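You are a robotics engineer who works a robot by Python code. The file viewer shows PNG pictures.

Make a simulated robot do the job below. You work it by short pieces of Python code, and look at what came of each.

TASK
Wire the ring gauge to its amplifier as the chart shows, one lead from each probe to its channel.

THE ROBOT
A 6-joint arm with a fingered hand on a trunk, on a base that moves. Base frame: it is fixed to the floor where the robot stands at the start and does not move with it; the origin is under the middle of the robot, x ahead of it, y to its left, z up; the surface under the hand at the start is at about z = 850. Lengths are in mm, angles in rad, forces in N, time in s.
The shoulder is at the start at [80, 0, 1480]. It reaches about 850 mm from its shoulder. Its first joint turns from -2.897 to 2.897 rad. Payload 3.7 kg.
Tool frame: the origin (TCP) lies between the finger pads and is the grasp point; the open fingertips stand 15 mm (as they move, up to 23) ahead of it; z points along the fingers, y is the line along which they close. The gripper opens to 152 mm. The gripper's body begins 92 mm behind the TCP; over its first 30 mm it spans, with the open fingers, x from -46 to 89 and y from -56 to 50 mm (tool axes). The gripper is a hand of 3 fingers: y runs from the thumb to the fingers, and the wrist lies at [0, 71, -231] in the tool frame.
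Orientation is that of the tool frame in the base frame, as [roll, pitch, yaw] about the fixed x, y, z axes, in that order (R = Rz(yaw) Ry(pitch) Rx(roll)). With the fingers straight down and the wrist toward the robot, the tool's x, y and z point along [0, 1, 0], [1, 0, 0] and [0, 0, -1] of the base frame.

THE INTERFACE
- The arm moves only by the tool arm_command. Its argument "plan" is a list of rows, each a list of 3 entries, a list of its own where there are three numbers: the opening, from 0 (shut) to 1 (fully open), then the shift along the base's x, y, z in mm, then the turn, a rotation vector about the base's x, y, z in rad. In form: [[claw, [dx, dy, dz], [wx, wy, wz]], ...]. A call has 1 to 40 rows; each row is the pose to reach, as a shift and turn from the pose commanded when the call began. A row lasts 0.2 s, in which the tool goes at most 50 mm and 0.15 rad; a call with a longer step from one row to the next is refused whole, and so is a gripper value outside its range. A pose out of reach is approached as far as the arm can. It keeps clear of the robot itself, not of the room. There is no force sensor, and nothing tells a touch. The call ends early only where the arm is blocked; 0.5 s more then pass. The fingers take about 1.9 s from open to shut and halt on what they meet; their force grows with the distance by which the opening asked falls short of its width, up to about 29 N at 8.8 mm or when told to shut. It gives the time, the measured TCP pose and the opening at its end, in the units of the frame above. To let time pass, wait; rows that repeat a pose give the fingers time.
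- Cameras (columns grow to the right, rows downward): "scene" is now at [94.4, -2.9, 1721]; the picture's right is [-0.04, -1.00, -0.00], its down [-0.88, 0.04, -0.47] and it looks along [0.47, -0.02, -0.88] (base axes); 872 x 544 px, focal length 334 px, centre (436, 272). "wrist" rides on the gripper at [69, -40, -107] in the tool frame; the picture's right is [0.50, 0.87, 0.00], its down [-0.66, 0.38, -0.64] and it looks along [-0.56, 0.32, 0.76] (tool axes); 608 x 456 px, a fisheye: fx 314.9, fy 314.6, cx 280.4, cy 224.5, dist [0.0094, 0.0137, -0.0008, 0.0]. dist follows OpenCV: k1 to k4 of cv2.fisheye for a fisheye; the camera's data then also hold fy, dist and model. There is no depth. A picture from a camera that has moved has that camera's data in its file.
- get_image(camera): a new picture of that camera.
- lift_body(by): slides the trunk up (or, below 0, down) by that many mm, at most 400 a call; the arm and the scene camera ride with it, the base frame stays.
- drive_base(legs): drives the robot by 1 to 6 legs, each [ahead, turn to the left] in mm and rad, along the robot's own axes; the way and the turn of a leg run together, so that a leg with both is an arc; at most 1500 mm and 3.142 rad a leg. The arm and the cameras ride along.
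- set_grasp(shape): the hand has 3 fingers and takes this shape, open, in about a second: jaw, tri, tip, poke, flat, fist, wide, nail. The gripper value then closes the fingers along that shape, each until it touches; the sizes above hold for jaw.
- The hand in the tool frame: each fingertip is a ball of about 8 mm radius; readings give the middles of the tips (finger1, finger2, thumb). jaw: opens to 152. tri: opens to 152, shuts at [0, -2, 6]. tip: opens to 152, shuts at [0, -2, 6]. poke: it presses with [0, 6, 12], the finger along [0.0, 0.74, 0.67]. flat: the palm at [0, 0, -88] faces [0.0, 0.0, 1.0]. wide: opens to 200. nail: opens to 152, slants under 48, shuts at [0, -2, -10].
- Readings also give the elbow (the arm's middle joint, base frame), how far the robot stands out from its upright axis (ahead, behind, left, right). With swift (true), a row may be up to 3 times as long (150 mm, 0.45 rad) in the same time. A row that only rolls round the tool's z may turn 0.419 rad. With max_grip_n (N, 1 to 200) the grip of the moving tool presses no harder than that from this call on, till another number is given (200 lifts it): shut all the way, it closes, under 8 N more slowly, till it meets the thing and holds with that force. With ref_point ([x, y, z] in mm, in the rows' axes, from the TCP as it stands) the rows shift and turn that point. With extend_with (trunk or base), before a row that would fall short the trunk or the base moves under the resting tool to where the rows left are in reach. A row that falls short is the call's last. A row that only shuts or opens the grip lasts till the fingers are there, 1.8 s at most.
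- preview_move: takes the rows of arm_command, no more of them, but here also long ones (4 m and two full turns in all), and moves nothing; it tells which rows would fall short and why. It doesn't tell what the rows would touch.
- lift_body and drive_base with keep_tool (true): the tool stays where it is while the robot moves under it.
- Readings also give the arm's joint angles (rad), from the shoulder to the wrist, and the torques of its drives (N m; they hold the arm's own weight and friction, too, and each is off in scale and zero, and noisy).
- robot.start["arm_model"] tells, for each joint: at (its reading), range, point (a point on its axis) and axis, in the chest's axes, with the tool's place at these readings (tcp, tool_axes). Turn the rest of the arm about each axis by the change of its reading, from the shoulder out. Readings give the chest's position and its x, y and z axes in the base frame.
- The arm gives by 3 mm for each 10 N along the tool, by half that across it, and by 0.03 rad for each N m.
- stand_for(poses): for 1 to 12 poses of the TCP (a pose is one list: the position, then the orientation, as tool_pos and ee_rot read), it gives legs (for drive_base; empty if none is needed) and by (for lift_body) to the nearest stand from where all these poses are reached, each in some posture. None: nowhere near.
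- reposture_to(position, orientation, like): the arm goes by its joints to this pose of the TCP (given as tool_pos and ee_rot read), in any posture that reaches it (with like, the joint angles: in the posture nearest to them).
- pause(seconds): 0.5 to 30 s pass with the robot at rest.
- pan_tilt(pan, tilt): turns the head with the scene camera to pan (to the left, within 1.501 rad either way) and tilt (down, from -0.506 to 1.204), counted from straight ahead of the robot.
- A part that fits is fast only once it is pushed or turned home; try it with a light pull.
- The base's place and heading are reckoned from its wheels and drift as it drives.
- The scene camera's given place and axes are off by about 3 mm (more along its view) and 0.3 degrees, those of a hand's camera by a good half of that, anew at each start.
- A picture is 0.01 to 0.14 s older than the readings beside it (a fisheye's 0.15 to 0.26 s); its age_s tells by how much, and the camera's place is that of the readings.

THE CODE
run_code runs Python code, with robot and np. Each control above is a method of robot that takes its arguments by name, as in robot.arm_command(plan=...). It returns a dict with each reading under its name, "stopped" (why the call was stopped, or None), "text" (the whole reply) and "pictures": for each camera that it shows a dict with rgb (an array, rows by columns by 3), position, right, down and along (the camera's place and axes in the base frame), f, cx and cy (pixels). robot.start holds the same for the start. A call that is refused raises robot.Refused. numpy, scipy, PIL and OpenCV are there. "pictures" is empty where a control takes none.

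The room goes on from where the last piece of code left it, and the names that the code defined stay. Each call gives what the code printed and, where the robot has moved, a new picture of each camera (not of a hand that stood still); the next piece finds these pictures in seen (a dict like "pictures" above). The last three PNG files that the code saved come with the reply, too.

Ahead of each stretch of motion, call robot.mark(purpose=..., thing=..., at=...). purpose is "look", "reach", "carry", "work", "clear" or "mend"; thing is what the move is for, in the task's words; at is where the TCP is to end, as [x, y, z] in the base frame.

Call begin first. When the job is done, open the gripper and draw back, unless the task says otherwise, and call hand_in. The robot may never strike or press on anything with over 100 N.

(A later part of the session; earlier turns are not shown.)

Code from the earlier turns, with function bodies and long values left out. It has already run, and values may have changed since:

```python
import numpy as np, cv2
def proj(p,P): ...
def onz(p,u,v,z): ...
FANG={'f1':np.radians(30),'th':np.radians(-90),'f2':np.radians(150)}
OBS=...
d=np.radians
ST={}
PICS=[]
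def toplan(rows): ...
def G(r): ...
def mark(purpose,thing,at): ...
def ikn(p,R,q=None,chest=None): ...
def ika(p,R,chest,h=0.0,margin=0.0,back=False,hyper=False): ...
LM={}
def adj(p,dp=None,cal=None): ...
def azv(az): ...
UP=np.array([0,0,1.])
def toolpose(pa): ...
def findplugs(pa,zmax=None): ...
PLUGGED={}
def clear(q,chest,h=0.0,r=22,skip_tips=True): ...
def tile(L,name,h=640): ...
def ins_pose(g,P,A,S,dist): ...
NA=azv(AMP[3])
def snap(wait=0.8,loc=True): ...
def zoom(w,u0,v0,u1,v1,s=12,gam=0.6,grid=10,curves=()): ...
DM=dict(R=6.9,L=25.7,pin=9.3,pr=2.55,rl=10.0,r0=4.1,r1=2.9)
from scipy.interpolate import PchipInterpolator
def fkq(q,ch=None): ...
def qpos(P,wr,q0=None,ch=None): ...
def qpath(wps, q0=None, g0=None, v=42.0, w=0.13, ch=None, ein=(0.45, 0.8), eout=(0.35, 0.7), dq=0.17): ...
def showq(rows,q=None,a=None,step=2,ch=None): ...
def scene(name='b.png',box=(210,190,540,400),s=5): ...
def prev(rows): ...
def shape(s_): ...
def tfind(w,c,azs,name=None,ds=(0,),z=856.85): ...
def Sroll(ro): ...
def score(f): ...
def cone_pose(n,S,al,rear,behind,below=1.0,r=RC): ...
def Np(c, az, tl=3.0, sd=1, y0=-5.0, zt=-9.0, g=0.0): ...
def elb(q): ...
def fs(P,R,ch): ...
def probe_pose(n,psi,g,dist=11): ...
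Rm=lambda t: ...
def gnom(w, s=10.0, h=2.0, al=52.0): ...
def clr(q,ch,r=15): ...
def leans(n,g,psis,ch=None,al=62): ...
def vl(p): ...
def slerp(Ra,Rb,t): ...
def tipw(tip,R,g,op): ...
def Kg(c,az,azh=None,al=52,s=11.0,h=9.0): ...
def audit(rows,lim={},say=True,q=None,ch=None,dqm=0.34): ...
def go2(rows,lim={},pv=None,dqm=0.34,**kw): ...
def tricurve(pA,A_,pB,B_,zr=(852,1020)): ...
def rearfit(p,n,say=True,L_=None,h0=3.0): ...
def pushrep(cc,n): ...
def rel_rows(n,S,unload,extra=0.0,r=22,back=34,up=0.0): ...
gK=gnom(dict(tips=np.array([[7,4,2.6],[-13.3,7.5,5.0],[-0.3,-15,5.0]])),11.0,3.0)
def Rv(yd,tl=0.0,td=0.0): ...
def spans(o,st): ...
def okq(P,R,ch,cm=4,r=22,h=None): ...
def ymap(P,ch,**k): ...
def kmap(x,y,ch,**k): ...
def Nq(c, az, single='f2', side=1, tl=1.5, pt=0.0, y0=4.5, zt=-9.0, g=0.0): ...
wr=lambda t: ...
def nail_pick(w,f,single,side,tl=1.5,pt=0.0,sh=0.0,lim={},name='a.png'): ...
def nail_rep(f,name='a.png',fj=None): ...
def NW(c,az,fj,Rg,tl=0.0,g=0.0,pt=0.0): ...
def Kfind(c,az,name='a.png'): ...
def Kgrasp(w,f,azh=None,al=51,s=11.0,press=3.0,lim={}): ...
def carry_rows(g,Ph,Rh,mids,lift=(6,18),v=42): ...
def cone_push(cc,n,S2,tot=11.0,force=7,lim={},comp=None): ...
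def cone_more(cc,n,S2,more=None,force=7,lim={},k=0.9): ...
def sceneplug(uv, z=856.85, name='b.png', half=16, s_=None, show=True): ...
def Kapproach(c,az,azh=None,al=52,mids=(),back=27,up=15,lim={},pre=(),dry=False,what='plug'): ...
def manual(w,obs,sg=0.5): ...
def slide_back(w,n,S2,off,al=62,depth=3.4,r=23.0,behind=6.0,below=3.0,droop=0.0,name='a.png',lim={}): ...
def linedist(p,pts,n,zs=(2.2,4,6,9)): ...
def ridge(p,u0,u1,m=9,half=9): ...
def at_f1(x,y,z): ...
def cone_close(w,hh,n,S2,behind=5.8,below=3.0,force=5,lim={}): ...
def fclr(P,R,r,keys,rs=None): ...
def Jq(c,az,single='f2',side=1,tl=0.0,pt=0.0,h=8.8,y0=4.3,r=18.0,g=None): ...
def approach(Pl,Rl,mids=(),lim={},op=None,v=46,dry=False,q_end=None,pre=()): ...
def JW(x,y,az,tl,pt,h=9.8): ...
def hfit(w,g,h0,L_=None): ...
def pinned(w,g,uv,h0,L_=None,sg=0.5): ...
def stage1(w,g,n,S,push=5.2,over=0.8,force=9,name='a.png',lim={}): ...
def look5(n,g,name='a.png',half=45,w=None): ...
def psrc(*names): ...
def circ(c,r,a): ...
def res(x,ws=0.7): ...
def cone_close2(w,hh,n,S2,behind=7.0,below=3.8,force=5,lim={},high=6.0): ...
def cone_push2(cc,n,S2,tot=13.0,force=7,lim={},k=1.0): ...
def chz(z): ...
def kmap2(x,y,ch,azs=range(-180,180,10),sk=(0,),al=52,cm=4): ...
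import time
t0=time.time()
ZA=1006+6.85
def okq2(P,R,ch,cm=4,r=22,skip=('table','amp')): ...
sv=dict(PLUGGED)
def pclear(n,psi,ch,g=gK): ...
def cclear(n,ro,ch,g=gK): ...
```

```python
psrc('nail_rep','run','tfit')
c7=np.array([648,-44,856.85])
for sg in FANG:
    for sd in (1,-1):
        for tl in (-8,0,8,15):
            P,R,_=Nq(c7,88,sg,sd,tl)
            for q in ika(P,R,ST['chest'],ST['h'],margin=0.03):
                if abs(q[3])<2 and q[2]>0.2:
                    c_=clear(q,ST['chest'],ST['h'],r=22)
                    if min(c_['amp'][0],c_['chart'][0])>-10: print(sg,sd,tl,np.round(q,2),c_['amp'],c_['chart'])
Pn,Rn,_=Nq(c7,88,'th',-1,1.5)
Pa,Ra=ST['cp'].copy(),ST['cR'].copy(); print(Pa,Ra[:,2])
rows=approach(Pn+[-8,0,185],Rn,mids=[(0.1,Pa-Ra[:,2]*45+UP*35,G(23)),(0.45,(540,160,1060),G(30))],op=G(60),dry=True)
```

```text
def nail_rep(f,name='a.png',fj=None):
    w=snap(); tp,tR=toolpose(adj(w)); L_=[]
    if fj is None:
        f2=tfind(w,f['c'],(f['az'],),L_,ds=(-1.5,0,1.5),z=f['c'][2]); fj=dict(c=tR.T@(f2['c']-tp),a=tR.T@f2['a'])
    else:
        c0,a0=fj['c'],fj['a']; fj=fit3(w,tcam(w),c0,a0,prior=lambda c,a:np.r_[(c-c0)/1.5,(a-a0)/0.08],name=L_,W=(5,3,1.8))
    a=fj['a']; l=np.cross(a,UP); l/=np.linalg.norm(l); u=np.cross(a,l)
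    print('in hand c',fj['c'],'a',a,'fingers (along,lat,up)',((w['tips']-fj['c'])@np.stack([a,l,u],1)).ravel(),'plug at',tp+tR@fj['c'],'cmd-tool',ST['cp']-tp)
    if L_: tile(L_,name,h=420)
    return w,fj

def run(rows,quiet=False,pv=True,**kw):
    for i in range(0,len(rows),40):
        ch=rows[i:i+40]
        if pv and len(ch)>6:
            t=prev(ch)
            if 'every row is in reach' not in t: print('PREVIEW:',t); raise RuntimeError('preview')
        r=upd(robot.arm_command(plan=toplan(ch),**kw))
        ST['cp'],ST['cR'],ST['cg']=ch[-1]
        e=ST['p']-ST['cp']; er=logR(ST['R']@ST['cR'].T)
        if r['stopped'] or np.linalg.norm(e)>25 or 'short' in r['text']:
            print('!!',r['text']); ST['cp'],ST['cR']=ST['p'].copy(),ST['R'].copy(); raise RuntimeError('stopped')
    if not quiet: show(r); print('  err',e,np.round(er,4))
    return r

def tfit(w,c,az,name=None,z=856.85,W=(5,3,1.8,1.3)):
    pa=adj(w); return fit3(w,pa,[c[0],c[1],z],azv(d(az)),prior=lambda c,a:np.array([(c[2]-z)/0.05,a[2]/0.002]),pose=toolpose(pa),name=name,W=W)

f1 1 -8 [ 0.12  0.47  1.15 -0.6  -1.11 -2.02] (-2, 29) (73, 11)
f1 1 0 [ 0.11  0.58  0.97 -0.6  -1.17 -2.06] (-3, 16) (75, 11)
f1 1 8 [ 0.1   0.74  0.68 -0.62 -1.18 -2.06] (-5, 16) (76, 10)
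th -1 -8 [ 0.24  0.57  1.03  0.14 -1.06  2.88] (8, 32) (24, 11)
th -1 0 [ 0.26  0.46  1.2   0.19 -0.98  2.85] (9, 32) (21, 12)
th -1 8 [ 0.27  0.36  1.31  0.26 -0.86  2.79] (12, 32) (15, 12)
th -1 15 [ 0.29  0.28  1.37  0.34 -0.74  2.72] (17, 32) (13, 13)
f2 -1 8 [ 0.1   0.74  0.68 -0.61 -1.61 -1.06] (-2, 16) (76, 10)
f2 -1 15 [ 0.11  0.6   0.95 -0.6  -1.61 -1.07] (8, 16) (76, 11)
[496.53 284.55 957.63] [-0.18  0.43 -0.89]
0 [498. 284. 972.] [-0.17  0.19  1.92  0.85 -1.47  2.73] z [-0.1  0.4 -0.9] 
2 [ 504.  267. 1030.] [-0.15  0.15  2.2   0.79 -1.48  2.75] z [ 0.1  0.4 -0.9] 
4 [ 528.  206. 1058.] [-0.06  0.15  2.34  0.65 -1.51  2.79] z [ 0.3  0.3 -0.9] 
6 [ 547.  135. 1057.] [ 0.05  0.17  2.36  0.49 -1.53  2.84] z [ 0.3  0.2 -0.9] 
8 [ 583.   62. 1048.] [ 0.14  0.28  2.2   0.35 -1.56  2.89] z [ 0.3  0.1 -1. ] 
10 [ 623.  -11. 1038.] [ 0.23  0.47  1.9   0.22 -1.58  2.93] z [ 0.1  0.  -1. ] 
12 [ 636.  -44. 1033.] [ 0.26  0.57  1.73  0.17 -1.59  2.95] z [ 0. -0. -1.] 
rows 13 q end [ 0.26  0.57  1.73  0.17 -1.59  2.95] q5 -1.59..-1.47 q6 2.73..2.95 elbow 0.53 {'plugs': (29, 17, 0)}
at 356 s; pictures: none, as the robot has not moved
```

```python
mark('reach','next lead (for probe B, channel 9)',Pn)
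go2(rows,max_grip_n=29); shape('nail'); w=snap(); s_=scene('b.png',box=(280,200,500,390),s=6)
zoom(w,130,20,430,300,s=4,gam=0.7,grid=20).save('a.png'); print(findplugs(adj(w)))
```

```text
rows 13 q end [ 0.26  0.57  1.73  0.17 -1.59  2.95] q5 -1.59..-1.47 q6 2.73..2.95 elbow 0.53 {'plugs': (29, 17, 0)}
[(array([872.41, -42.61, 856.6 ]), np.int32(170), array([64.75,  6.71])), (array([792.25, -66.66, 856.6 ]), np.int32(142), array([139.4 ,   4.75])), (array([722.59, -43.98, 856.6 ]), np.int32(322), array([197.38,  53.24])), (array([649.12, -40.37, 856.6 ]), np.int32(345), array([268.03,  89.73])), (array([626.31, 205.19, 856.6 ]), np.int32(193), array([202.27, 262.67])), (array([631.28, 302.27, 856.6 ]), np.int32(121), array([181.29, 298.2 ])), (array([635.69, 347.11, 856.6 ]), np.int32(80), array([172.54, 310.85])), (array([638.06, 393.62, 856.6 ]), np.int32(57), array([165.82, 322.72])), (array([512.05, 358.19, 856.6 ]), np.int32(146), array([237.44, 336.2 ])), (array([364.8 , 356.84, 856.6 ]), np.int32(43), array([308.4 , 355.49])), (array([145.33, 374.95, 856.6 ]), np.int32(1200), array([384.46, 376.09]))]
at 360 s; pictures: scene, wrist, b.png, a.png
```

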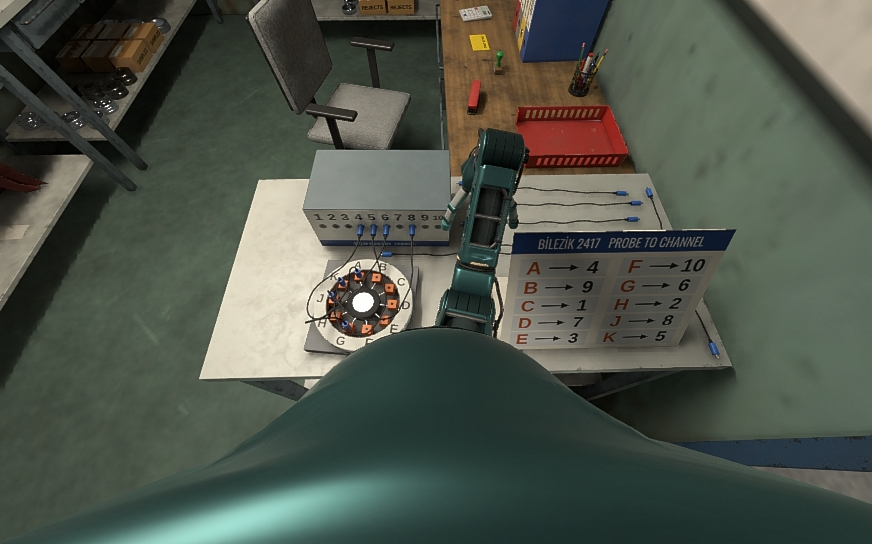

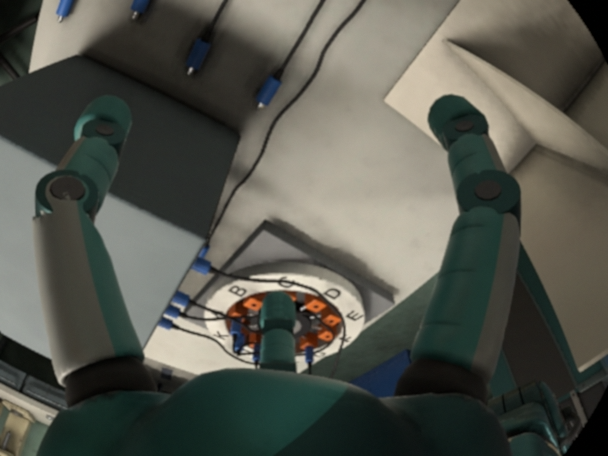

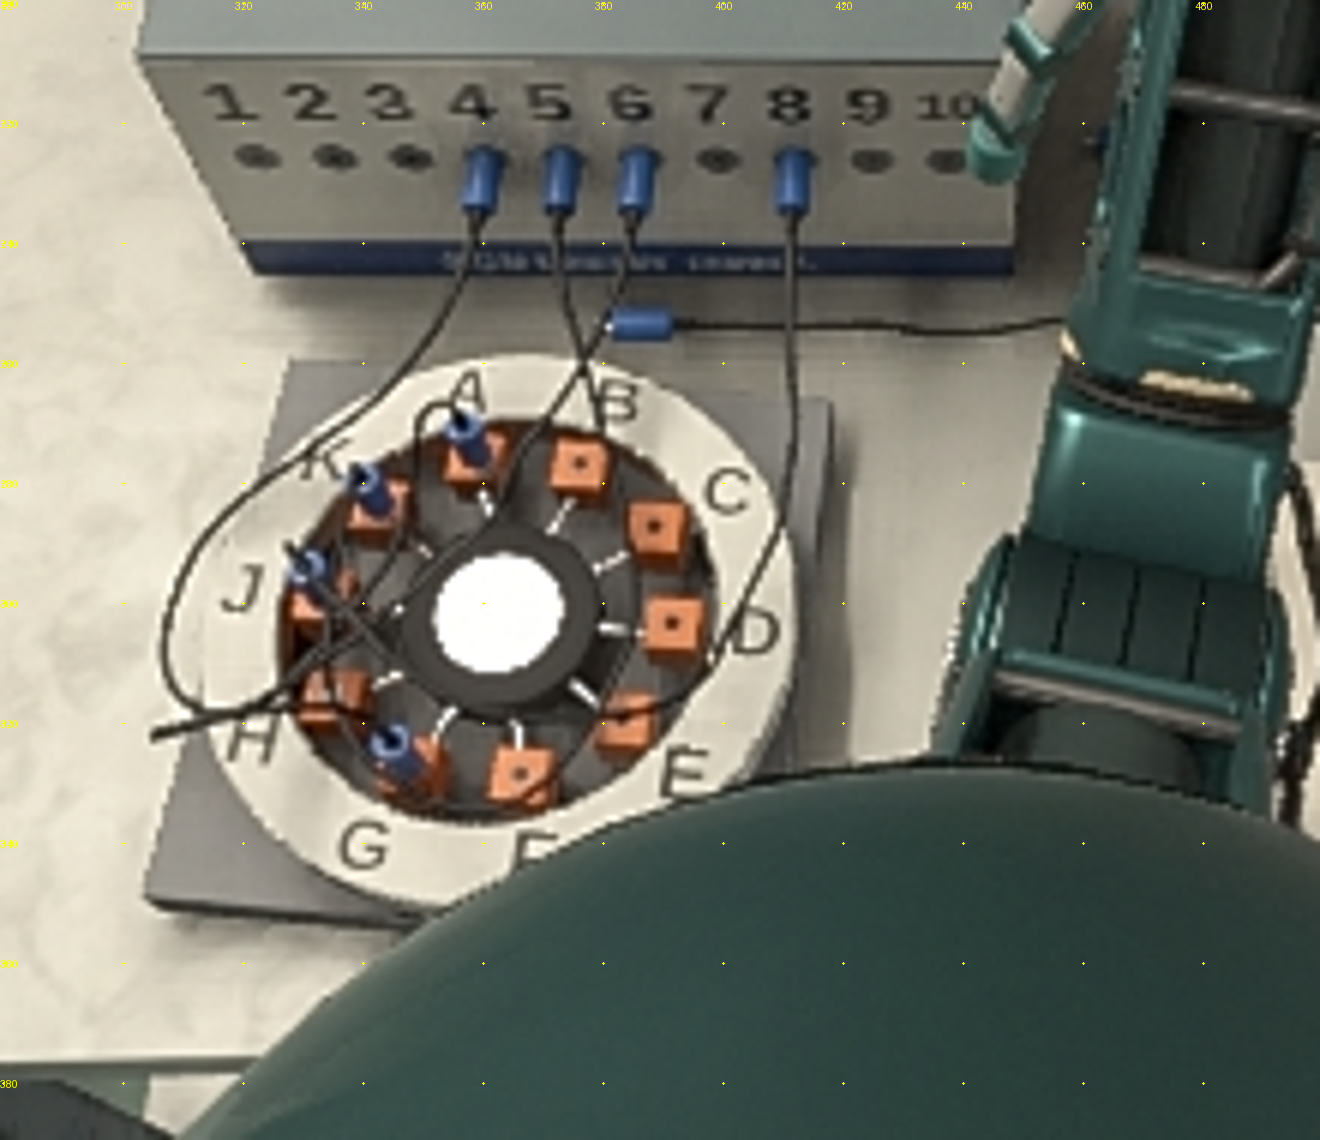

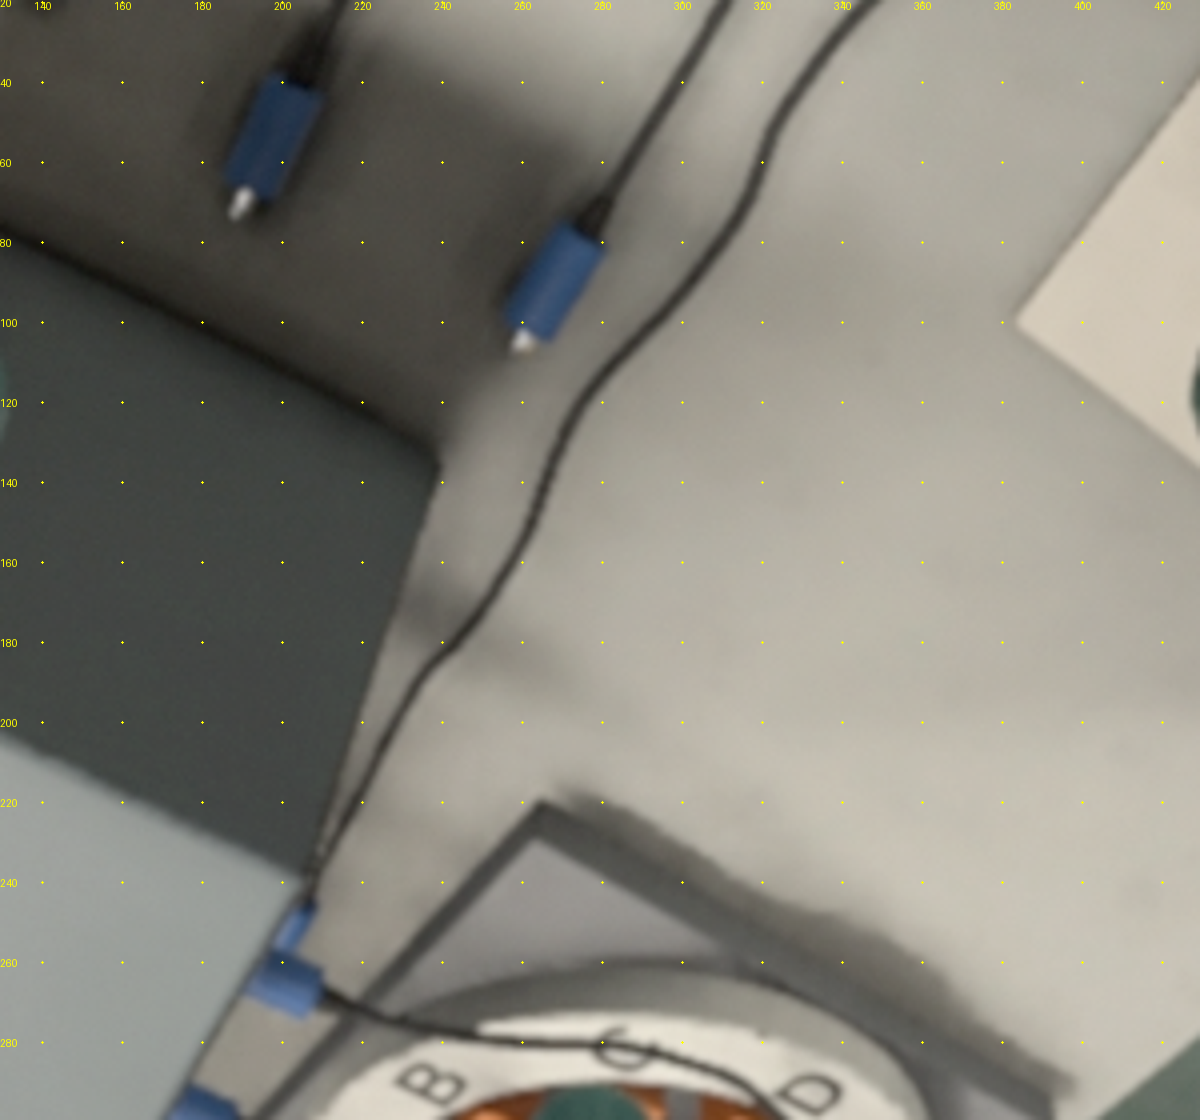

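```python
f=tfind(w,(649,-41),(82,88,94),None,ds=(-3,0,3)); print(f['c'],f['az'])
print('L8 cord',[np.round(onz(adj(w),u,v,852.2),1) for u,v in ((322,52),(314,73),(295,98),(277,118),(266,140))])
Pn,Rn,_=Nq(f['c'],f['az'],'th',-1,1.5)
rows=approach(Pn+UP*32,Rn,mids=[(0.6,Pn+[-4,-2,105],G(40))],op=G(21),dry=True)
go2(rows,max_grip_n=29); w,f=Kfind(f['c'],f['az'])
```

```text
[648.65 -40.69 856.85] 87.4203918640639
L8 cord [array([623.3, -94.8, 852.2]), array([619.6, -73.9, 852.2]), array([622.8, -44. , 852.2]), array([628.2, -17.8, 852.2]), array([627. ,   8.4, 852.2])]
0 [ 636.  -43. 1016.] [ 0.27  0.53  1.72  0.17 -1.52  2.94] z [ 0. -0. -1.] 
2 [640. -43. 953.] [ 0.26  0.43  1.62  0.17 -1.28  2.91] z [ 0.1 -0.  -1. ] 
4 [647. -42. 893.] [ 0.25  0.43  1.39  0.17 -1.1   2.89] z [ 0. -0. -1.] 
5 [644. -41. 880.] [ 0.25  0.44  1.34  0.17 -1.07  2.89] z [ 0. -0. -1.] 
rows 6 q end [ 0.25  0.44  1.34  0.17 -1.07  2.89] q5 -1.52..-1.07 q6 2.89..2.94 elbow 0.82 {'amp': (5, 32, 5), 'chart': (18, 12, 4)}
rows 6 q end [ 0.25  0.44  1.34  0.17 -1.07  2.89] q5 -1.52..-1.07 q6 2.89..2.94 elbow 0.82 {'amp': (5, 32, 5), 'chart': (18, 12, 4)}
{'c': array([647.4 , -40.86, 856.85]), 'a': array([0.04, 1.  , 0.  ]), 'n': 69, 'inl': 44.80138645376967, 'rms': 0.38, 'az': 87.8048657219497, 'sd': array([0.2, 0.4])} cmd-tool [ 2.1  -1.32  0.74]
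at 362 s; pictures: scene, wrist, a.png
```

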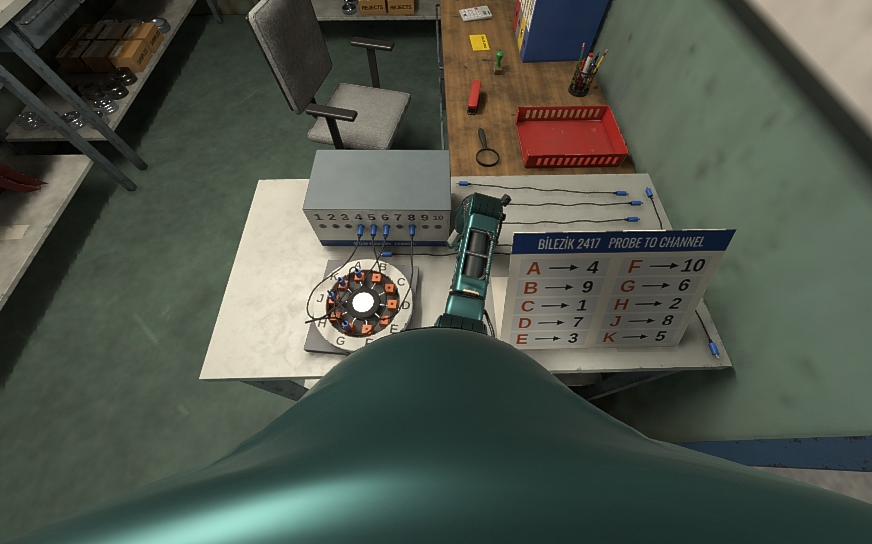

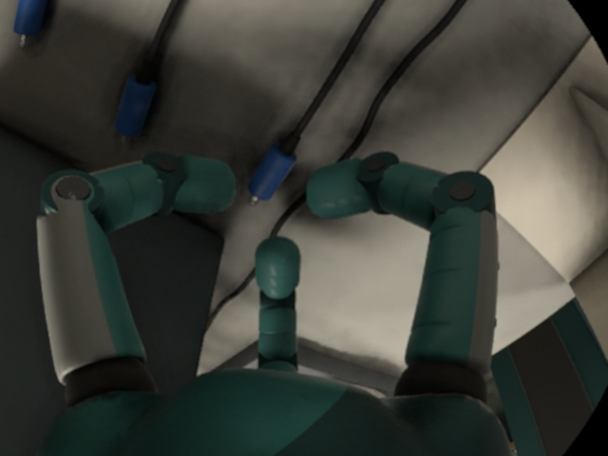

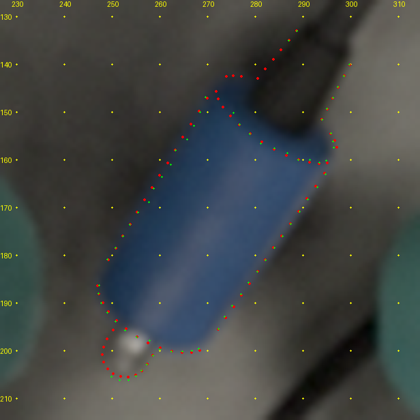

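```python
def nail_pick2(w,f,single,side,tl=1.5,pt=0.0,sh=0.0,r=22,y0=4.5,lim={},name='a.png'):
    off=ST['cp']-toolpose(adj(w))[0]; off[2]=np.clip(off[2],-1,1)*0.5
    P,R,_=Nq(f['c']-f['a']*sh,f['az'],single,side,tl,pt,y0=y0); P=P+off; Pa,Ra=ST['cp'].copy(),ST['cR'].copy()
    rows=[(P+UP*max(12,(Pa[2]-P[2])*0.5),R,G(r)),(P+UP*4,R,G(r)),(P,R,G(r)),(P,R,0.0)]
    go2(rows,lim={**{'table':-3},**lim},max_grip_n=5)
    return nail_rep(f,name)
w,fj=nail_pick2(w,f,'th',-1,r=20,y0=3.9,sh=0.5); Rg=ST['cR'].copy(); zoom(w,190,110,370,290,s=5,gam=0.5).save('b.png')
```

```text
rows 4 q end [ 0.25  0.44  1.21  0.2  -0.95  2.85] q5 -1.01..-0.95 q6 2.85..2.86 elbow 0.83 {'amp': (7, 32, 0), 'chart': (19, 12, 0), 'table': (26, 29, 2)}
in hand c [-2.24 -4.88 -7.44] a [-1.   -0.07  0.  ] fingers (along,lat,up) [-17.33  11.44   2.83   9.7   13.33   3.17  -0.97 -13.23   2.35] plug at [649.1  -39.31 856.85] cmd-tool [ 1.43 -1.17 -1.14]
at 364 s; pictures: scene, wrist, a.png, b.png
```

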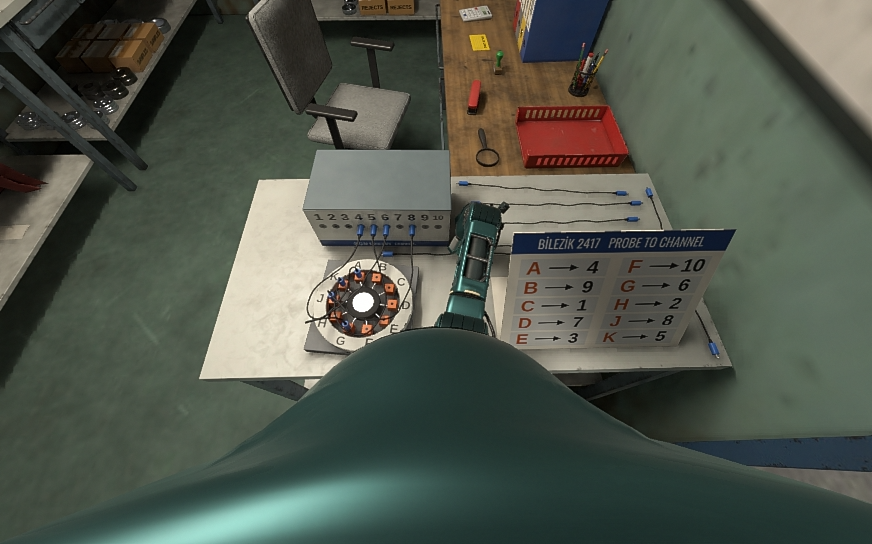

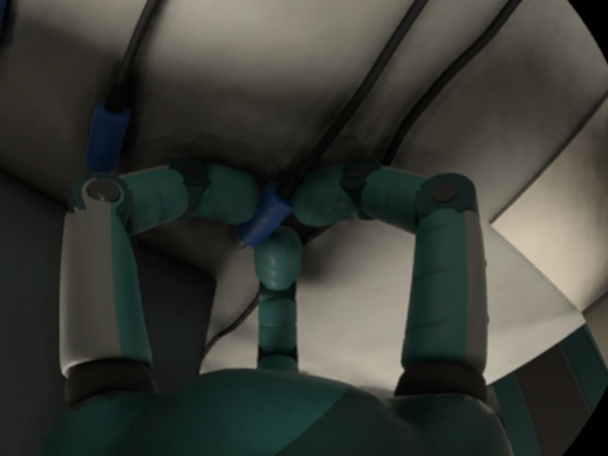

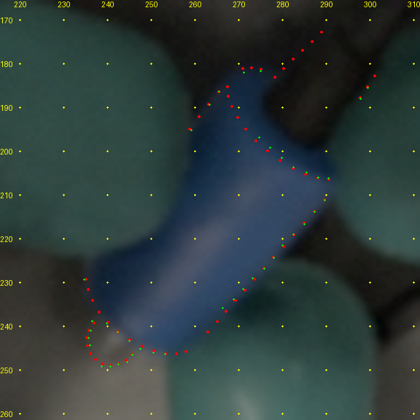

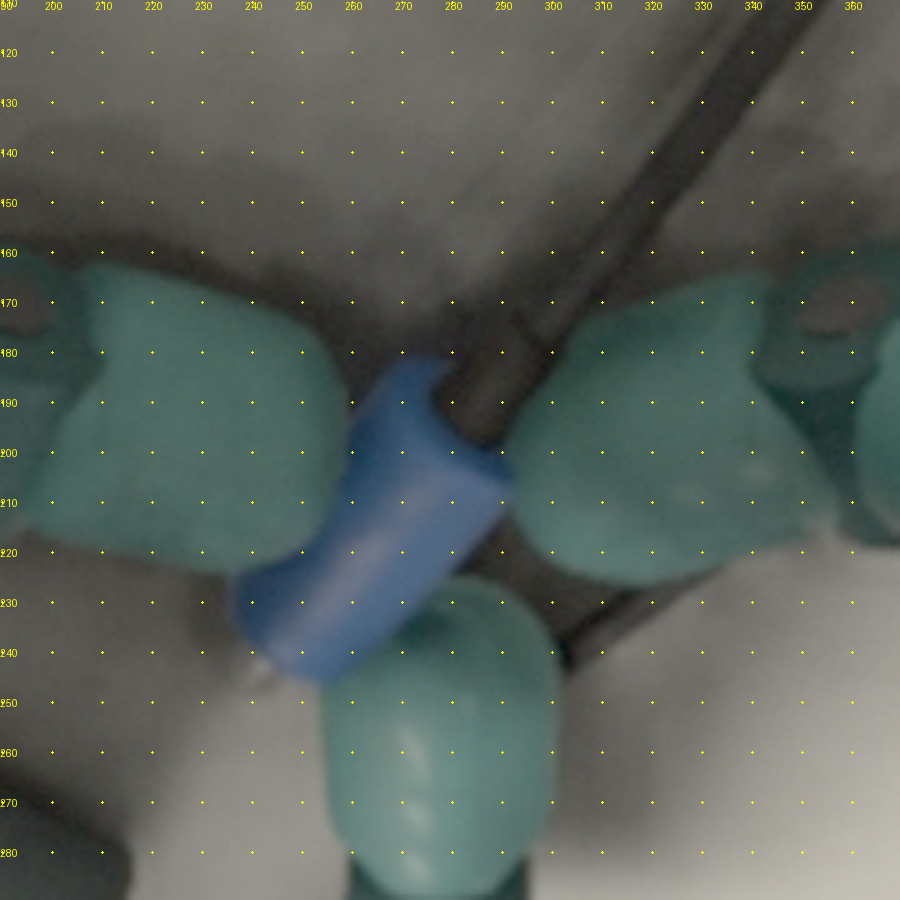

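```python
Pa=ST['cp'].copy(); mark('carry','plug to the amplifier top for regripping',(735,170,1004))
go2([(Pa+[-0.2*z,0,z],Rg,0.0) for z in (6,14,24,36)],lim={'table':-3},max_grip_n=5); w,fj2=nail_rep(f,'a.png',fj); print(w['tips'].ravel())
```

```text
rows 4 q end [ 0.26  0.42  1.38  0.18 -1.1   2.87] q5 -1.10..-0.98 q6 2.85..2.87 elbow 0.82 {'amp': (7, 32, 0), 'chart': (15, 12, 3)}
in hand c [-2.26 -4.97 -7.32] a [-1.   -0.09  0.  ] fingers (along,lat,up) [-17.49  11.32   2.98   9.52  13.53   3.28  -0.94 -13.26   1.98] plug at [641.94 -39.58 890.73] cmd-tool [ 1.49 -0.88  0.87]
[ 14.2   7.8 -10.3 -12.9   7.7 -10.6  -0.2 -18.1  -9.3]
at 365 s; pictures: scene, wrist, a.png
```

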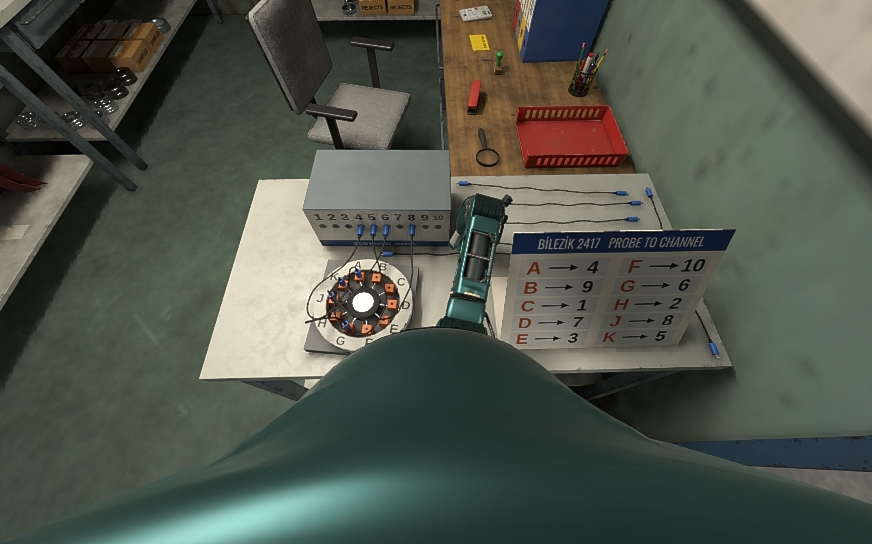

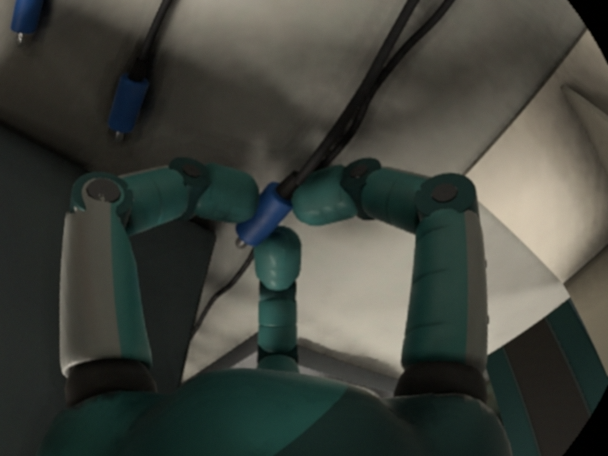

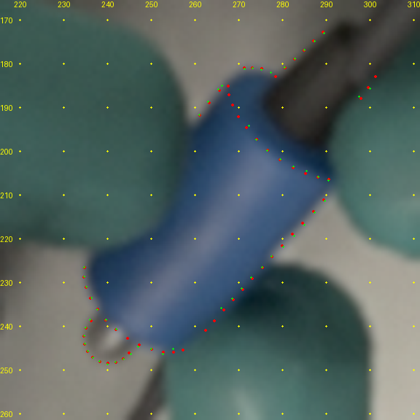

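```python
W_=[p for p in PICS if p['rgb'].shape[0]==456]; wh=[p for p in W_ if abs(p['tcp'][2]-1033)<4][-1]
ims=[zoom(wh,185,215,235,265,s=12,gam=0.7),zoom(wh,0,120,50,170,s=12,gam=0.7)]
S_=[p for p in PICS if p['rgb'].shape[0]==544][-1]; ims.append(zoom(s_,430,190,470,230,s=15,gam=0.9))
tile(ims,'a.png',h=520)
c,Rb,hf=OBS['amp']
for sx,sy in ((-1,-1),(1,-1),(-1,1),(1,1)):
    X=c+Rb@(hf*[sx,sy,1]); print(X,proj(adj(wh),X),proj(s_,X))
PT=np.array([735,170,ZA]); Pp,Rp,_=NW(PT,45,fj2,Rg)
print(fs(Pp,Rp,ST['chest']))
rows=approach(Pp+UP*12,Rp,mids=[(0.1,(622,-40,975),0.0),(0.3,(630,5,1035),0.0),(0.7,(690,110,1042),0.0)],op=0.0,dry=True,lim={'amp':-3})
```

```text
[ 650.3    14.29 1006.  ] [210.34 235.91] [450.27 210.38]
[ 849.83    0.6  1006.  ] [-44.9  104.78] [448.97 149.73]
[ 673.97  359.48 1006.  ] [123.51 386.92] [302.16 210.01]
[ 873.51  345.79 1006.  ] [  0.27 329.22] [316.89 149.44]
[-0.28  0.87  0.99 -0.58 -1.42 -2.23] (-15, 'amp', 27)
0 [639. -43. 891.] [ 0.25  0.4   1.43  0.18 -1.1   2.84] z [ 0.1 -0.  -1. ] 
2 [636. -43. 924.] [ 0.22  0.32  1.64  0.15 -1.11  2.69] z [ 0.2 -0.2 -1. ] 
4 [628. -41. 960.] [ 0.17  0.23  1.84  0.13 -1.13  2.5 ] z [ 0.3 -0.3 -0.9] 
6 [620. -39. 978.] [ 0.13  0.18  1.94  0.1  -1.14  2.29] z [ 0.4 -0.5 -0.8] 
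8 [616. -30. 988.] [ 0.07  0.13  1.99  0.06 -1.16  2.08] z [ 0.4 -0.5 -0.7] 
10 [ 616.  -18. 1000.] [ 0.01  0.1   2.02  0.03 -1.17  1.87] z [ 0.5 -0.6 -0.6] 
12 [ 619.   -6. 1013.] [-0.04  0.07  2.05  0.   -1.19  1.66] z [ 0.6 -0.6 -0.5] 
14 [ 626.    3. 1028.] [-0.07  0.05  2.06 -0.03 -1.2   1.43] z [ 0.7 -0.6 -0.4] 
16 [ 636.    7. 1045.] [-0.08  0.05  2.06 -0.07 -1.22  1.2 ] z [ 0.8 -0.6 -0.3] 
18 [ 647.   14. 1059.] [-0.08  0.06  2.06 -0.1  -1.23  0.96] z [ 0.8 -0.5 -0.2] 
20 [ 658.   25. 1070.] [-0.08  0.07  2.05 -0.14 -1.25  0.72] z [ 0.9 -0.4 -0.1] 
22 [ 668.   39. 1077.] [-0.08  0.08  2.04 -0.17 -1.27  0.47] z [ 0.9 -0.3 -0. ] 
24 [ 677.   54. 1079.] [-0.09  0.09  2.03 -0.21 -1.28  0.23] z [ 1.  -0.2 -0. ] 
26 [ 683.   71. 1076.] [-0.09  0.11  2.01 -0.24 -1.3  -0.01] z [ 1.  -0.1 -0. ] 
28 [ 688.   86. 1068.] [-0.09  0.13  1.99 -0.28 -1.32 -0.25] z [ 1.   0.1 -0.1] 
30 [ 690.  100. 1055.] [-0.09  0.15  1.97 -0.32 -1.33 -0.5 ] z [ 1.   0.2 -0.2] 
32 [ 690.  111. 1040.] [-0.1   0.18  1.94 -0.35 -1.35 -0.74] z [ 0.9  0.2 -0.3] 
34 [ 692.  121. 1023.] [-0.11  0.23  1.88 -0.39 -1.37 -0.97] z [ 0.8  0.3 -0.4] 
36 [ 699.  132. 1005.] [-0.13  0.3   1.79 -0.42 -1.38 -1.2 ] z [ 0.7  0.3 -0.6] 
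38 [708. 142. 991.] [-0.15  0.39  1.67 -0.45 -1.4  -1.42] z [ 0.6  0.3 -0.7] 
40 [716. 151. 983.] [-0.18  0.5   1.53 -0.49 -1.41 -1.63] z [ 0.5  0.3 -0.8] 
42 [723. 159. 984.] [-0.21  0.62  1.37 -0.52 -1.43 -1.84] z [ 0.3  0.2 -0.9] 
44 [728. 166. 995.] [-0.25  0.75  1.2  -0.55 -1.44 -2.04] z [ 0.2  0.1 -1. ] 
46 [ 730.  171. 1013.] [-0.28  0.86  1.05 -0.57 -1.45 -2.22] z [ 0.  0. -1.] 
47 [ 730.  171. 1017.] [-0.28  0.88  1.02 -0.58 -1.46 -2.25] z [ 0. -0. -1.] 
rows 48 q end [-0.28  0.88  1.02 -0.58 -1.46 -2.25] q5 -1.46..-1.10 q6 -2.25..2.84 elbow 0.43 {'amp': (-43, 17, 41), 'chart': (20, 12, 0)}
Traceback (most recent call last):
  File "code300", line 10, in <module>
    rows=approach(Pp+UP*12,Rp,mids=[(0.1,(622,-40,975),0.0),(0.3,(630,5,1035),0.0),(0.7,(690,110,1042),0.0)],op=0.0,dry=True,lim={'amp':-3})
  File "code252", line 7, in approach
    if dry: showq(rows); audit(rows,lim); return rows
                         ~~~~~^^^^^^^^^^
  File "code195", line 15, in audit
    if bad: raise RuntimeError('audit: '+'; '.join(bad))
            ^^^^^^^^^^^^^^^^^^^^^^^^^^^^^^^^^^^^^^^^^^^^
RuntimeError: audit: amp (-43, 17, 41)
at 365 s; pictures: a.png
```

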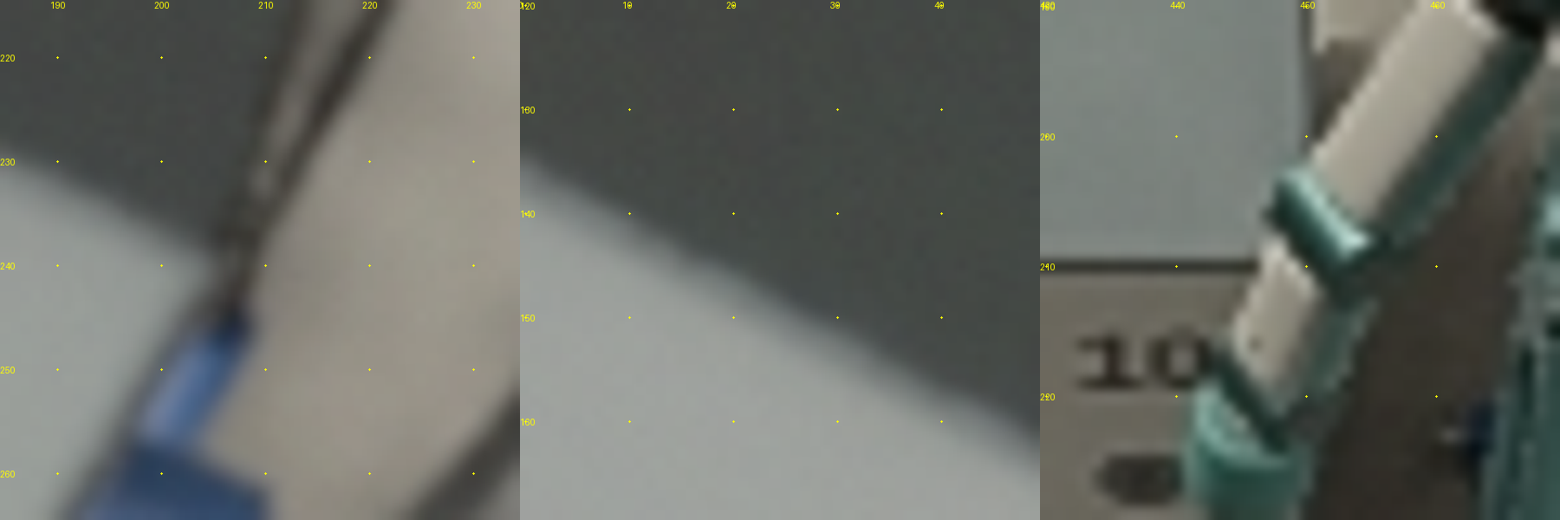

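```python
ch=ST['chest']
def qq(P,R,ch=None): 
    ch=ST['chest'] if ch is None else ch
    return [np.round(q,2) for q in ika(P,R,ch,ST['h'],margin=0.02) if abs(q[3])<2.2 and q[2]>0.2]
print('K left',qq(*Kg((420,520,856.85),90)))
for az in (10,30,45,60): print('K amp',az,qq(*Kg((735,170,ZA),az)),' J',qq(*NW((735,170,ZA),az,fj2,Rg)[:2]))
for az in (90,100,110,120): print(' J',az,qq(*NW((735,170,ZA),az,fj2,Rg)[:2]))
for psi in (165,180,-165,-150,-135,-105,-90,-75): print('B',psi,qq(*probe_pose('B',psi,gK)),'D',qq(*probe_pose('D',psi,gK)))
for az in (-110,-90,-70): print('K corner',az,qq(*Kg((590,-160,856.85),az)))
for ro in (-27,8,27,42): print('s9',ro,qq(*ins_pose(gK,LM['s9'],NA,Sroll(ro),11)))
print('backK',qq(*Kg((380,60,856.85),150),chz(1479)))
X=[onz(adj(wh),u,v,z) for (u,v) in ((205,239.5),(20,141.5)) for z in (1002,1006,1010)]; print(np.round(X,1))
```

```text
K left [array([-0.71,  0.44,  1.09,  0.74, -1.71, -0.08])]
K amp 10 [array([-0.02,  0.51,  1.57,  0.67, -1.66,  0.8 ])]  J []
K amp 30 [array([ 0.07,  0.63,  1.34,  0.8 , -1.85,  0.43])]  J [array([-0.3 ,  0.96,  0.81, -0.68, -1.51, -1.95])]
K amp 45 [array([ 0.11,  0.77,  1.07,  0.8 , -1.96,  0.12])]  J [array([-0.28,  0.87,  0.99, -0.58, -1.42, -2.23])]
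K amp 60 [array([ 0.12,  1.  ,  0.58,  0.68, -1.96, -0.29])]  J [array([-0.25,  0.81,  1.12, -0.43, -1.35, -2.51])]
 J 90 []
 J 100 []
 J 110 [array([-0.12,  0.78,  1.19,  0.23, -1.28,  2.82])]
 J 120 [array([-0.1 ,  0.8 ,  1.14,  0.36, -1.31,  2.63])]
B 165 [array([-0.78,  0.1 ,  1.77, -1.19, -1.78, -1.18])] D [array([-0.87, -0.13,  2.02, -1.22, -1.87, -1.18])]
B 180 [array([-0.72, -0.03,  1.93, -1.1 , -1.51, -1.33])] D [array([-0.81, -0.27,  2.15, -1.13, -1.58, -1.28])]
B -165 [array([-0.59, -0.14,  2.04, -0.93, -1.19, -1.53])] D [array([-0.64, -0.39,  2.23, -0.98, -1.2 , -1.46])]
B -150 [array([-0.39, -0.2 ,  2.09, -0.6 , -0.88, -1.89])] D [array([-0.33, -0.45,  2.27, -0.58, -0.79, -1.9 ])]
B -135 [array([-0.17, -0.19,  2.08, -0.03, -0.74, -2.49])] D [array([-0.  , -0.42,  2.25,  0.22, -0.69, -2.75])]
B -105 [array([ 0.11,  0.  ,  1.89,  0.84, -1.07,  2.88])] D [array([ 0.31, -0.18,  2.07,  0.95, -1.22,  2.75])]
B -90 [array([ 0.16,  0.14,  1.72,  1.01, -1.28,  2.67])] D [array([ 0.34, -0.03,  1.93,  1.08, -1.45,  2.61])]
B -75 [array([ 0.16,  0.29,  1.51,  1.12, -1.48,  2.49])] D [array([ 0.31,  0.11,  1.76,  1.15, -1.64,  2.49])]
K corner -110 [array([ 0.13,  0.49,  1.  , -0.64, -1.02,  2.74])]
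K corner -90 [array([ 0.18,  0.29,  1.33, -0.36, -0.93,  2.25])]
K corner -70 [array([ 0.3 ,  0.15,  1.51,  0.04, -0.91,  1.65])]
s9 -27 [array([-0.13,  0.1 ,  1.94,  0.09, -1.59,  0.86])]
s9 8 [array([ 0.23,  0.08,  1.89,  0.8 , -1.56,  0.78])]
s9 27 [array([ 0.38,  0.1 ,  1.72,  1.15, -1.56,  0.71])]
s9 42 [array([ 0.46,  0.13,  1.53,  1.4 , -1.58,  0.64])]
backK [array([ 0.1 ,  0.51,  0.56, -0.37, -1.74, -1.91])]
[[ 651.8   22.6 1002. ]
 [ 652.3   18.7 1006. ]
 [ 652.7   14.9 1010. ]
 [ 789.2    9.2 1002. ]
 [ 785.8    5.7 1006. ]
 [ 782.4    2.2 1010. ]]
at 365 s; pictures: none, as the robot has not moved
```

```python
def smooth_rows(tab,qe=None,op=0.0,v=46,dq=0.2,w_=0.145,nwp=14,tool=None,q0=None,ein=(0.45,0.8),eout=(0.35,0.7)):
    # tab: rows (t, point xyz, q4,q5,q6); the point (TCP, or tool-frame point 'tool') and the wrist angles run smoothly through them
    q0=ikn(ST['cp'],ST['cR']) if q0 is None else q0; tool=np.zeros(3) if tool is None else np.asarray(tool); pt=lambda q:fkq(q)[0]+fkq(q)[1]@tool
    T=[0]+[r[0] for r in tab]; Y=[np.r_[pt(q0),q0[3:]]]+[np.r_[r[1],r[2:]] for r in tab]
    if qe is not None: T.append(1.0); Y.append(np.r_[pt(qe),qe[3:]])
    F=PchipInterpolator(T,np.array(Y)); wps=[]
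    for t in np.linspace(0,T[-1],nwp+1)[1:]:
        y=F(t); P=y[:3].copy()
        for _ in range(5 if np.any(tool) else 1): q=qpos(P,y[3:]); P=y[:3]-fkq(q)[1]@tool
        wps.append((q,op(t) if callable(op) else op))
    return qpath(wps,q0=q0,v=v,w=w_,dq=dq,ein=ein,eout=eout)
PT=np.array([732,172,ZA]); Pp,Rp,_=NW(PT,42,fj2,Rg); qe=qq(Pp+UP*12,Rp)[0]; qe=ikn(Pp+UP*12,Rp,qe)
tab=[(0.1,(628,-45,965),0.15,-1.45,2.65),(0.22,(625,-20,1030),0.1,-1.8,2.1),(0.38,(645,25,1062),0.0,-1.95,1.2),(0.56,(670,75,1068),-0.15,-1.95,0.1),(0.74,(698,122,1060),-0.35,-1.85,-1.0),(0.9,(722,158,1040),-0.52,-1.62,-1.85)]
rows=smooth_rows(tab,qe); showq(rows,a=fj2['a'],step=3); audit(rows,{'amp':-6})
```

```text
0 [637. -44. 904.] [ 0.25  0.43  1.45  0.17 -1.18  2.83] z [ 0. -0. -1.] az 85 el -1
3 [627. -42. 983.] [ 0.19  0.5   1.65  0.14 -1.54  2.55] z [-0.  -0.2 -1. ] az 105 el -13
6 [ 623.  -26. 1018.] [ 0.1   0.52  1.74  0.11 -1.75  2.23] z [ 0.  -0.4 -0.9] az 129 el -21
9 [ 628.   -9. 1043.] [ 0.01  0.49  1.85  0.08 -1.86  1.88] z [ 0.2 -0.6 -0.8] az 155 el -27
12 [ 636.   10. 1056.] [-0.05  0.45  1.93  0.04 -1.93  1.5 ] z [ 0.4 -0.6 -0.7] az -177 el -28
15 [ 648.   31. 1063.] [-0.09  0.39  2.   -0.01 -1.95  1.09] z [ 0.6 -0.5 -0.6] az -149 el -25
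18 [ 657.   49. 1066.] [-0.1   0.33  2.03 -0.07 -1.95  0.66] z [ 0.8 -0.4 -0.5] az -125 el -16
21 [ 669.   70. 1069.] [-0.1   0.33  2.03 -0.13 -1.95  0.21] z [ 0.9 -0.2 -0.4] az -104 el -3
24 [ 678.   90. 1067.] [-0.09  0.35  2.   -0.21 -1.94 -0.25] z [ 0.9  0.  -0.5] az -83 el 9
27 [ 690.  109. 1063.] [-0.09  0.41  1.93 -0.29 -1.89 -0.69] z [ 0.8  0.2 -0.5] az -61 el 21
30 [ 701.  127. 1058.] [-0.11  0.49  1.81 -0.37 -1.83 -1.11] z [ 0.7  0.3 -0.7] az -36 el 29
33 [ 713.  143. 1051.] [-0.15  0.59  1.66 -0.45 -1.74 -1.49] z [ 0.5  0.3 -0.8] az -7 el 30
36 [ 721.  157. 1040.] [-0.21  0.68  1.48 -0.52 -1.63 -1.83] z [ 0.3  0.2 -0.9] az 17 el 22
39 [ 728.  170. 1024.] [-0.27  0.82  1.17 -0.58 -1.52 -2.12] z [ 0.1  0.1 -1. ] az 36 el 6
41 [ 727.  174. 1017.] [-0.29  0.89  1.01 -0.6  -1.48 -2.2 ] z [ 0. -0. -1.] az 41 el 0
rows 42 q end [-0.29  0.89  1.01 -0.6  -1.48 -2.2 ] q5 -1.95..-1.18 q6 -2.20..2.83 elbow 0.71 {'amp': (-3, 27, 41), 'chart': (20, 12, 0)}
at 365 s; pictures: none, as the robot has not moved
```

```python
tab=[(0.1,(622,-42,965),0.15,-1.45,2.65),(0.22,(603,-12,1035),0.1,-1.8,2.1),(0.38,(595,30,1075),0.0,-1.95,1.2),(0.56,(603,62,1088),-0.15,-1.95,0.1),(0.74,(640,105,1080),-0.35,-1.85,-1.0),(0.9,(705,152,1048),-0.52,-1.62,-1.85)]
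rows=smooth_rows(tab,qe); showq(rows,a=fj2['a'],step=6); audit(rows,{'amp':-6})
go2(rows[:40],{'amp':-6},max_grip_n=5) if len(rows)<=40 else None
print(len(rows))
```

```text
0 [636. -43. 904.] [ 0.25  0.43  1.46  0.17 -1.18  2.83] z [ 0. -0. -1.] az 85 el -1
6 [ 605.  -19. 1024.] [ 0.08  0.44  1.91  0.11 -1.75  2.22] z [ 0.1 -0.4 -0.9] az 129 el -24
12 [ 595.   19. 1067.] [-0.08  0.3   2.19  0.03 -1.93  1.48] z [ 0.5 -0.6 -0.6] az -174 el -34
18 [ 597.   47. 1084.] [-0.11  0.15  2.33 -0.08 -1.95  0.62] z [ 0.8 -0.4 -0.4] az -121 el -19
24 [ 613.   76. 1087.] [-0.06  0.15  2.31 -0.22 -1.93 -0.32] z [ 0.9  0.  -0.4] az -83 el 12
30 [ 651.  114. 1076.] [-0.09  0.32  2.12 -0.38 -1.82 -1.18] z [ 0.8  0.3 -0.6] az -35 el 36
36 [ 706.  153. 1046.] [-0.21  0.6   1.64 -0.53 -1.61 -1.88] z [ 0.4  0.2 -0.9] az 20 el 26
41 [ 727.  174. 1017.] [-0.29  0.89  1.01 -0.6  -1.48 -2.2 ] z [ 0. -0. -1.] az 41 el 0
rows 42 q end [-0.29  0.89  1.01 -0.6  -1.48 -2.2 ] q5 -1.95..-1.18 q6 -2.20..2.83 elbow 0.51 {'amp': (-3, 27, 41), 'chart': (20, 12, 0)}
42
at 365 s; pictures: none, as the robot has not moved
```

```python
rows=smooth_rows(tab,qe,w_=0.148,ein=(0.6,),eout=(0.55,)); print(len(rows))
go2(rows,{'amp':-6},max_grip_n=5); w,fj3=nail_rep(f,'a.png',fj2); s_=scene('b.png',box=(280,130,560,330),s=5)
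```

```text
40
rows 40 q end [-0.29  0.89  1.01 -0.6  -1.48 -2.2 ] q5 -1.95..-1.21 q6 -2.20..2.82 elbow 0.51 {'amp': (-3, 27, 39), 'chart': (23, 12, 0)}
PREVIEW: would fall short: row 22 (row 22: joint 6 at its end (1 is at the shoulder); short by 5.0 mm and 3.246 rad; another posture of the arm reaches the last pose; with extend_with the robot looks for a place from which the rows are in reach)
fingertips at the last pose, as now bent (base frame): [[710.0, 170.0, 1027.0], [728.0, 189.0, 1028.0], [738.0, 162.0, 1027.0]]
Traceback (most recent call last):
  File "code304", line 2, in <module>
    go2(rows,{'amp':-6},max_grip_n=5); w,fj3=nail_rep(f,'a.png',fj2); s_=scene('b.png',box=(280,130,560,330),s=5)
    ~~~^^^^^^^^^^^^^^^^^^^^^^^^^^^^^^
  File "code195", line 18, in go2
    audit(rows,lim,dqm=dqm); return run(rows,pv=(len(rows)>6 if pv is None else pv),quiet=True,**kw)
                                    ~~~^^^^^^^^^^^^^^^^^^^^^^^^^^^^^^^^^^^^^^^^^^^^^^^^^^^^^^^^^^^^^
  File "code141", line 6, in run
    if 'every row is in reach' not in t: print('PREVIEW:',t); raise RuntimeError('preview')
                                                              ^^^^^^^^^^^^^^^^^^^^^^^^^^^^^
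RuntimeError: preview
at 365 s; pictures: scene, wrist
```

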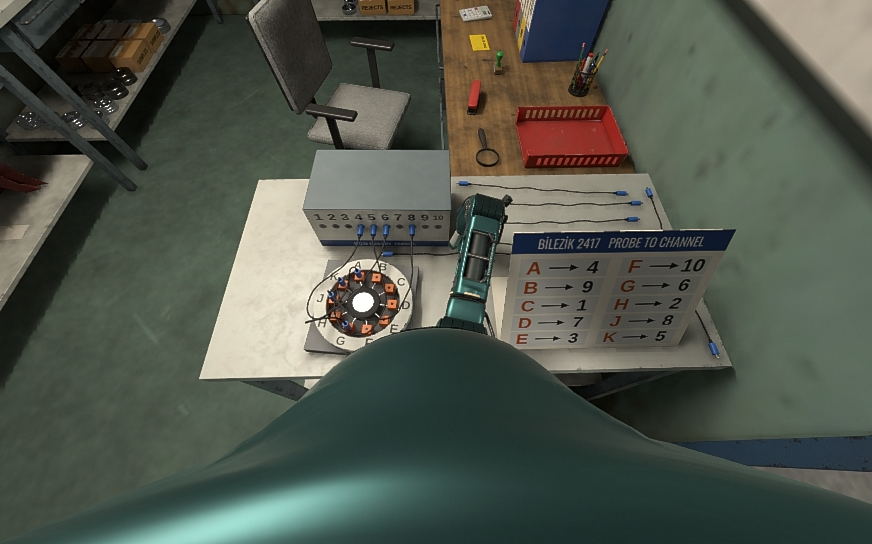

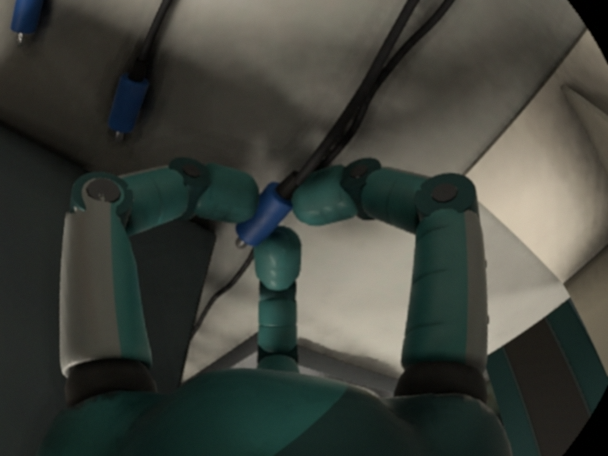

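```python
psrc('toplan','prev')
_toplan0=toplan
def toplan(rows):
    pl=_toplan0(rows); last=np.zeros(3)
    for r in pl:
        v=np.array(r[2],float); m=np.linalg.norm(v)
        if m>1e-6:
            alt=v*(1-2*np.pi/m)
            if np.linalg.norm(alt-last)<np.linalg.norm(v-last): v=alt
        r[2]=[float(x) for x in v]; last=v
    return pl
pl=toplan(rows); V=np.array([r[2] for r in pl]); print(np.round(np.linalg.norm(np.diff(V,axis=0),axis=1),3), np.linalg.norm(V[-1]))
print(prev(rows))
```

```text
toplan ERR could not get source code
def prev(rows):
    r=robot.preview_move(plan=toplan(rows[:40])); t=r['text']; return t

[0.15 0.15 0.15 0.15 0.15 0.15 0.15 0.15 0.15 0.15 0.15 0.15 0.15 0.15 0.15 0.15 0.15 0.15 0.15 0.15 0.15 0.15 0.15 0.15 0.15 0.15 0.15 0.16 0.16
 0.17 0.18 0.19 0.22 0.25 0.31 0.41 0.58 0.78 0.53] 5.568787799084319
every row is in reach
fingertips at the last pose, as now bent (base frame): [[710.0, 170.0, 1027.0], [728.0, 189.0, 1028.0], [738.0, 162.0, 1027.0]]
at 365 s; pictures: scene, wrist
```

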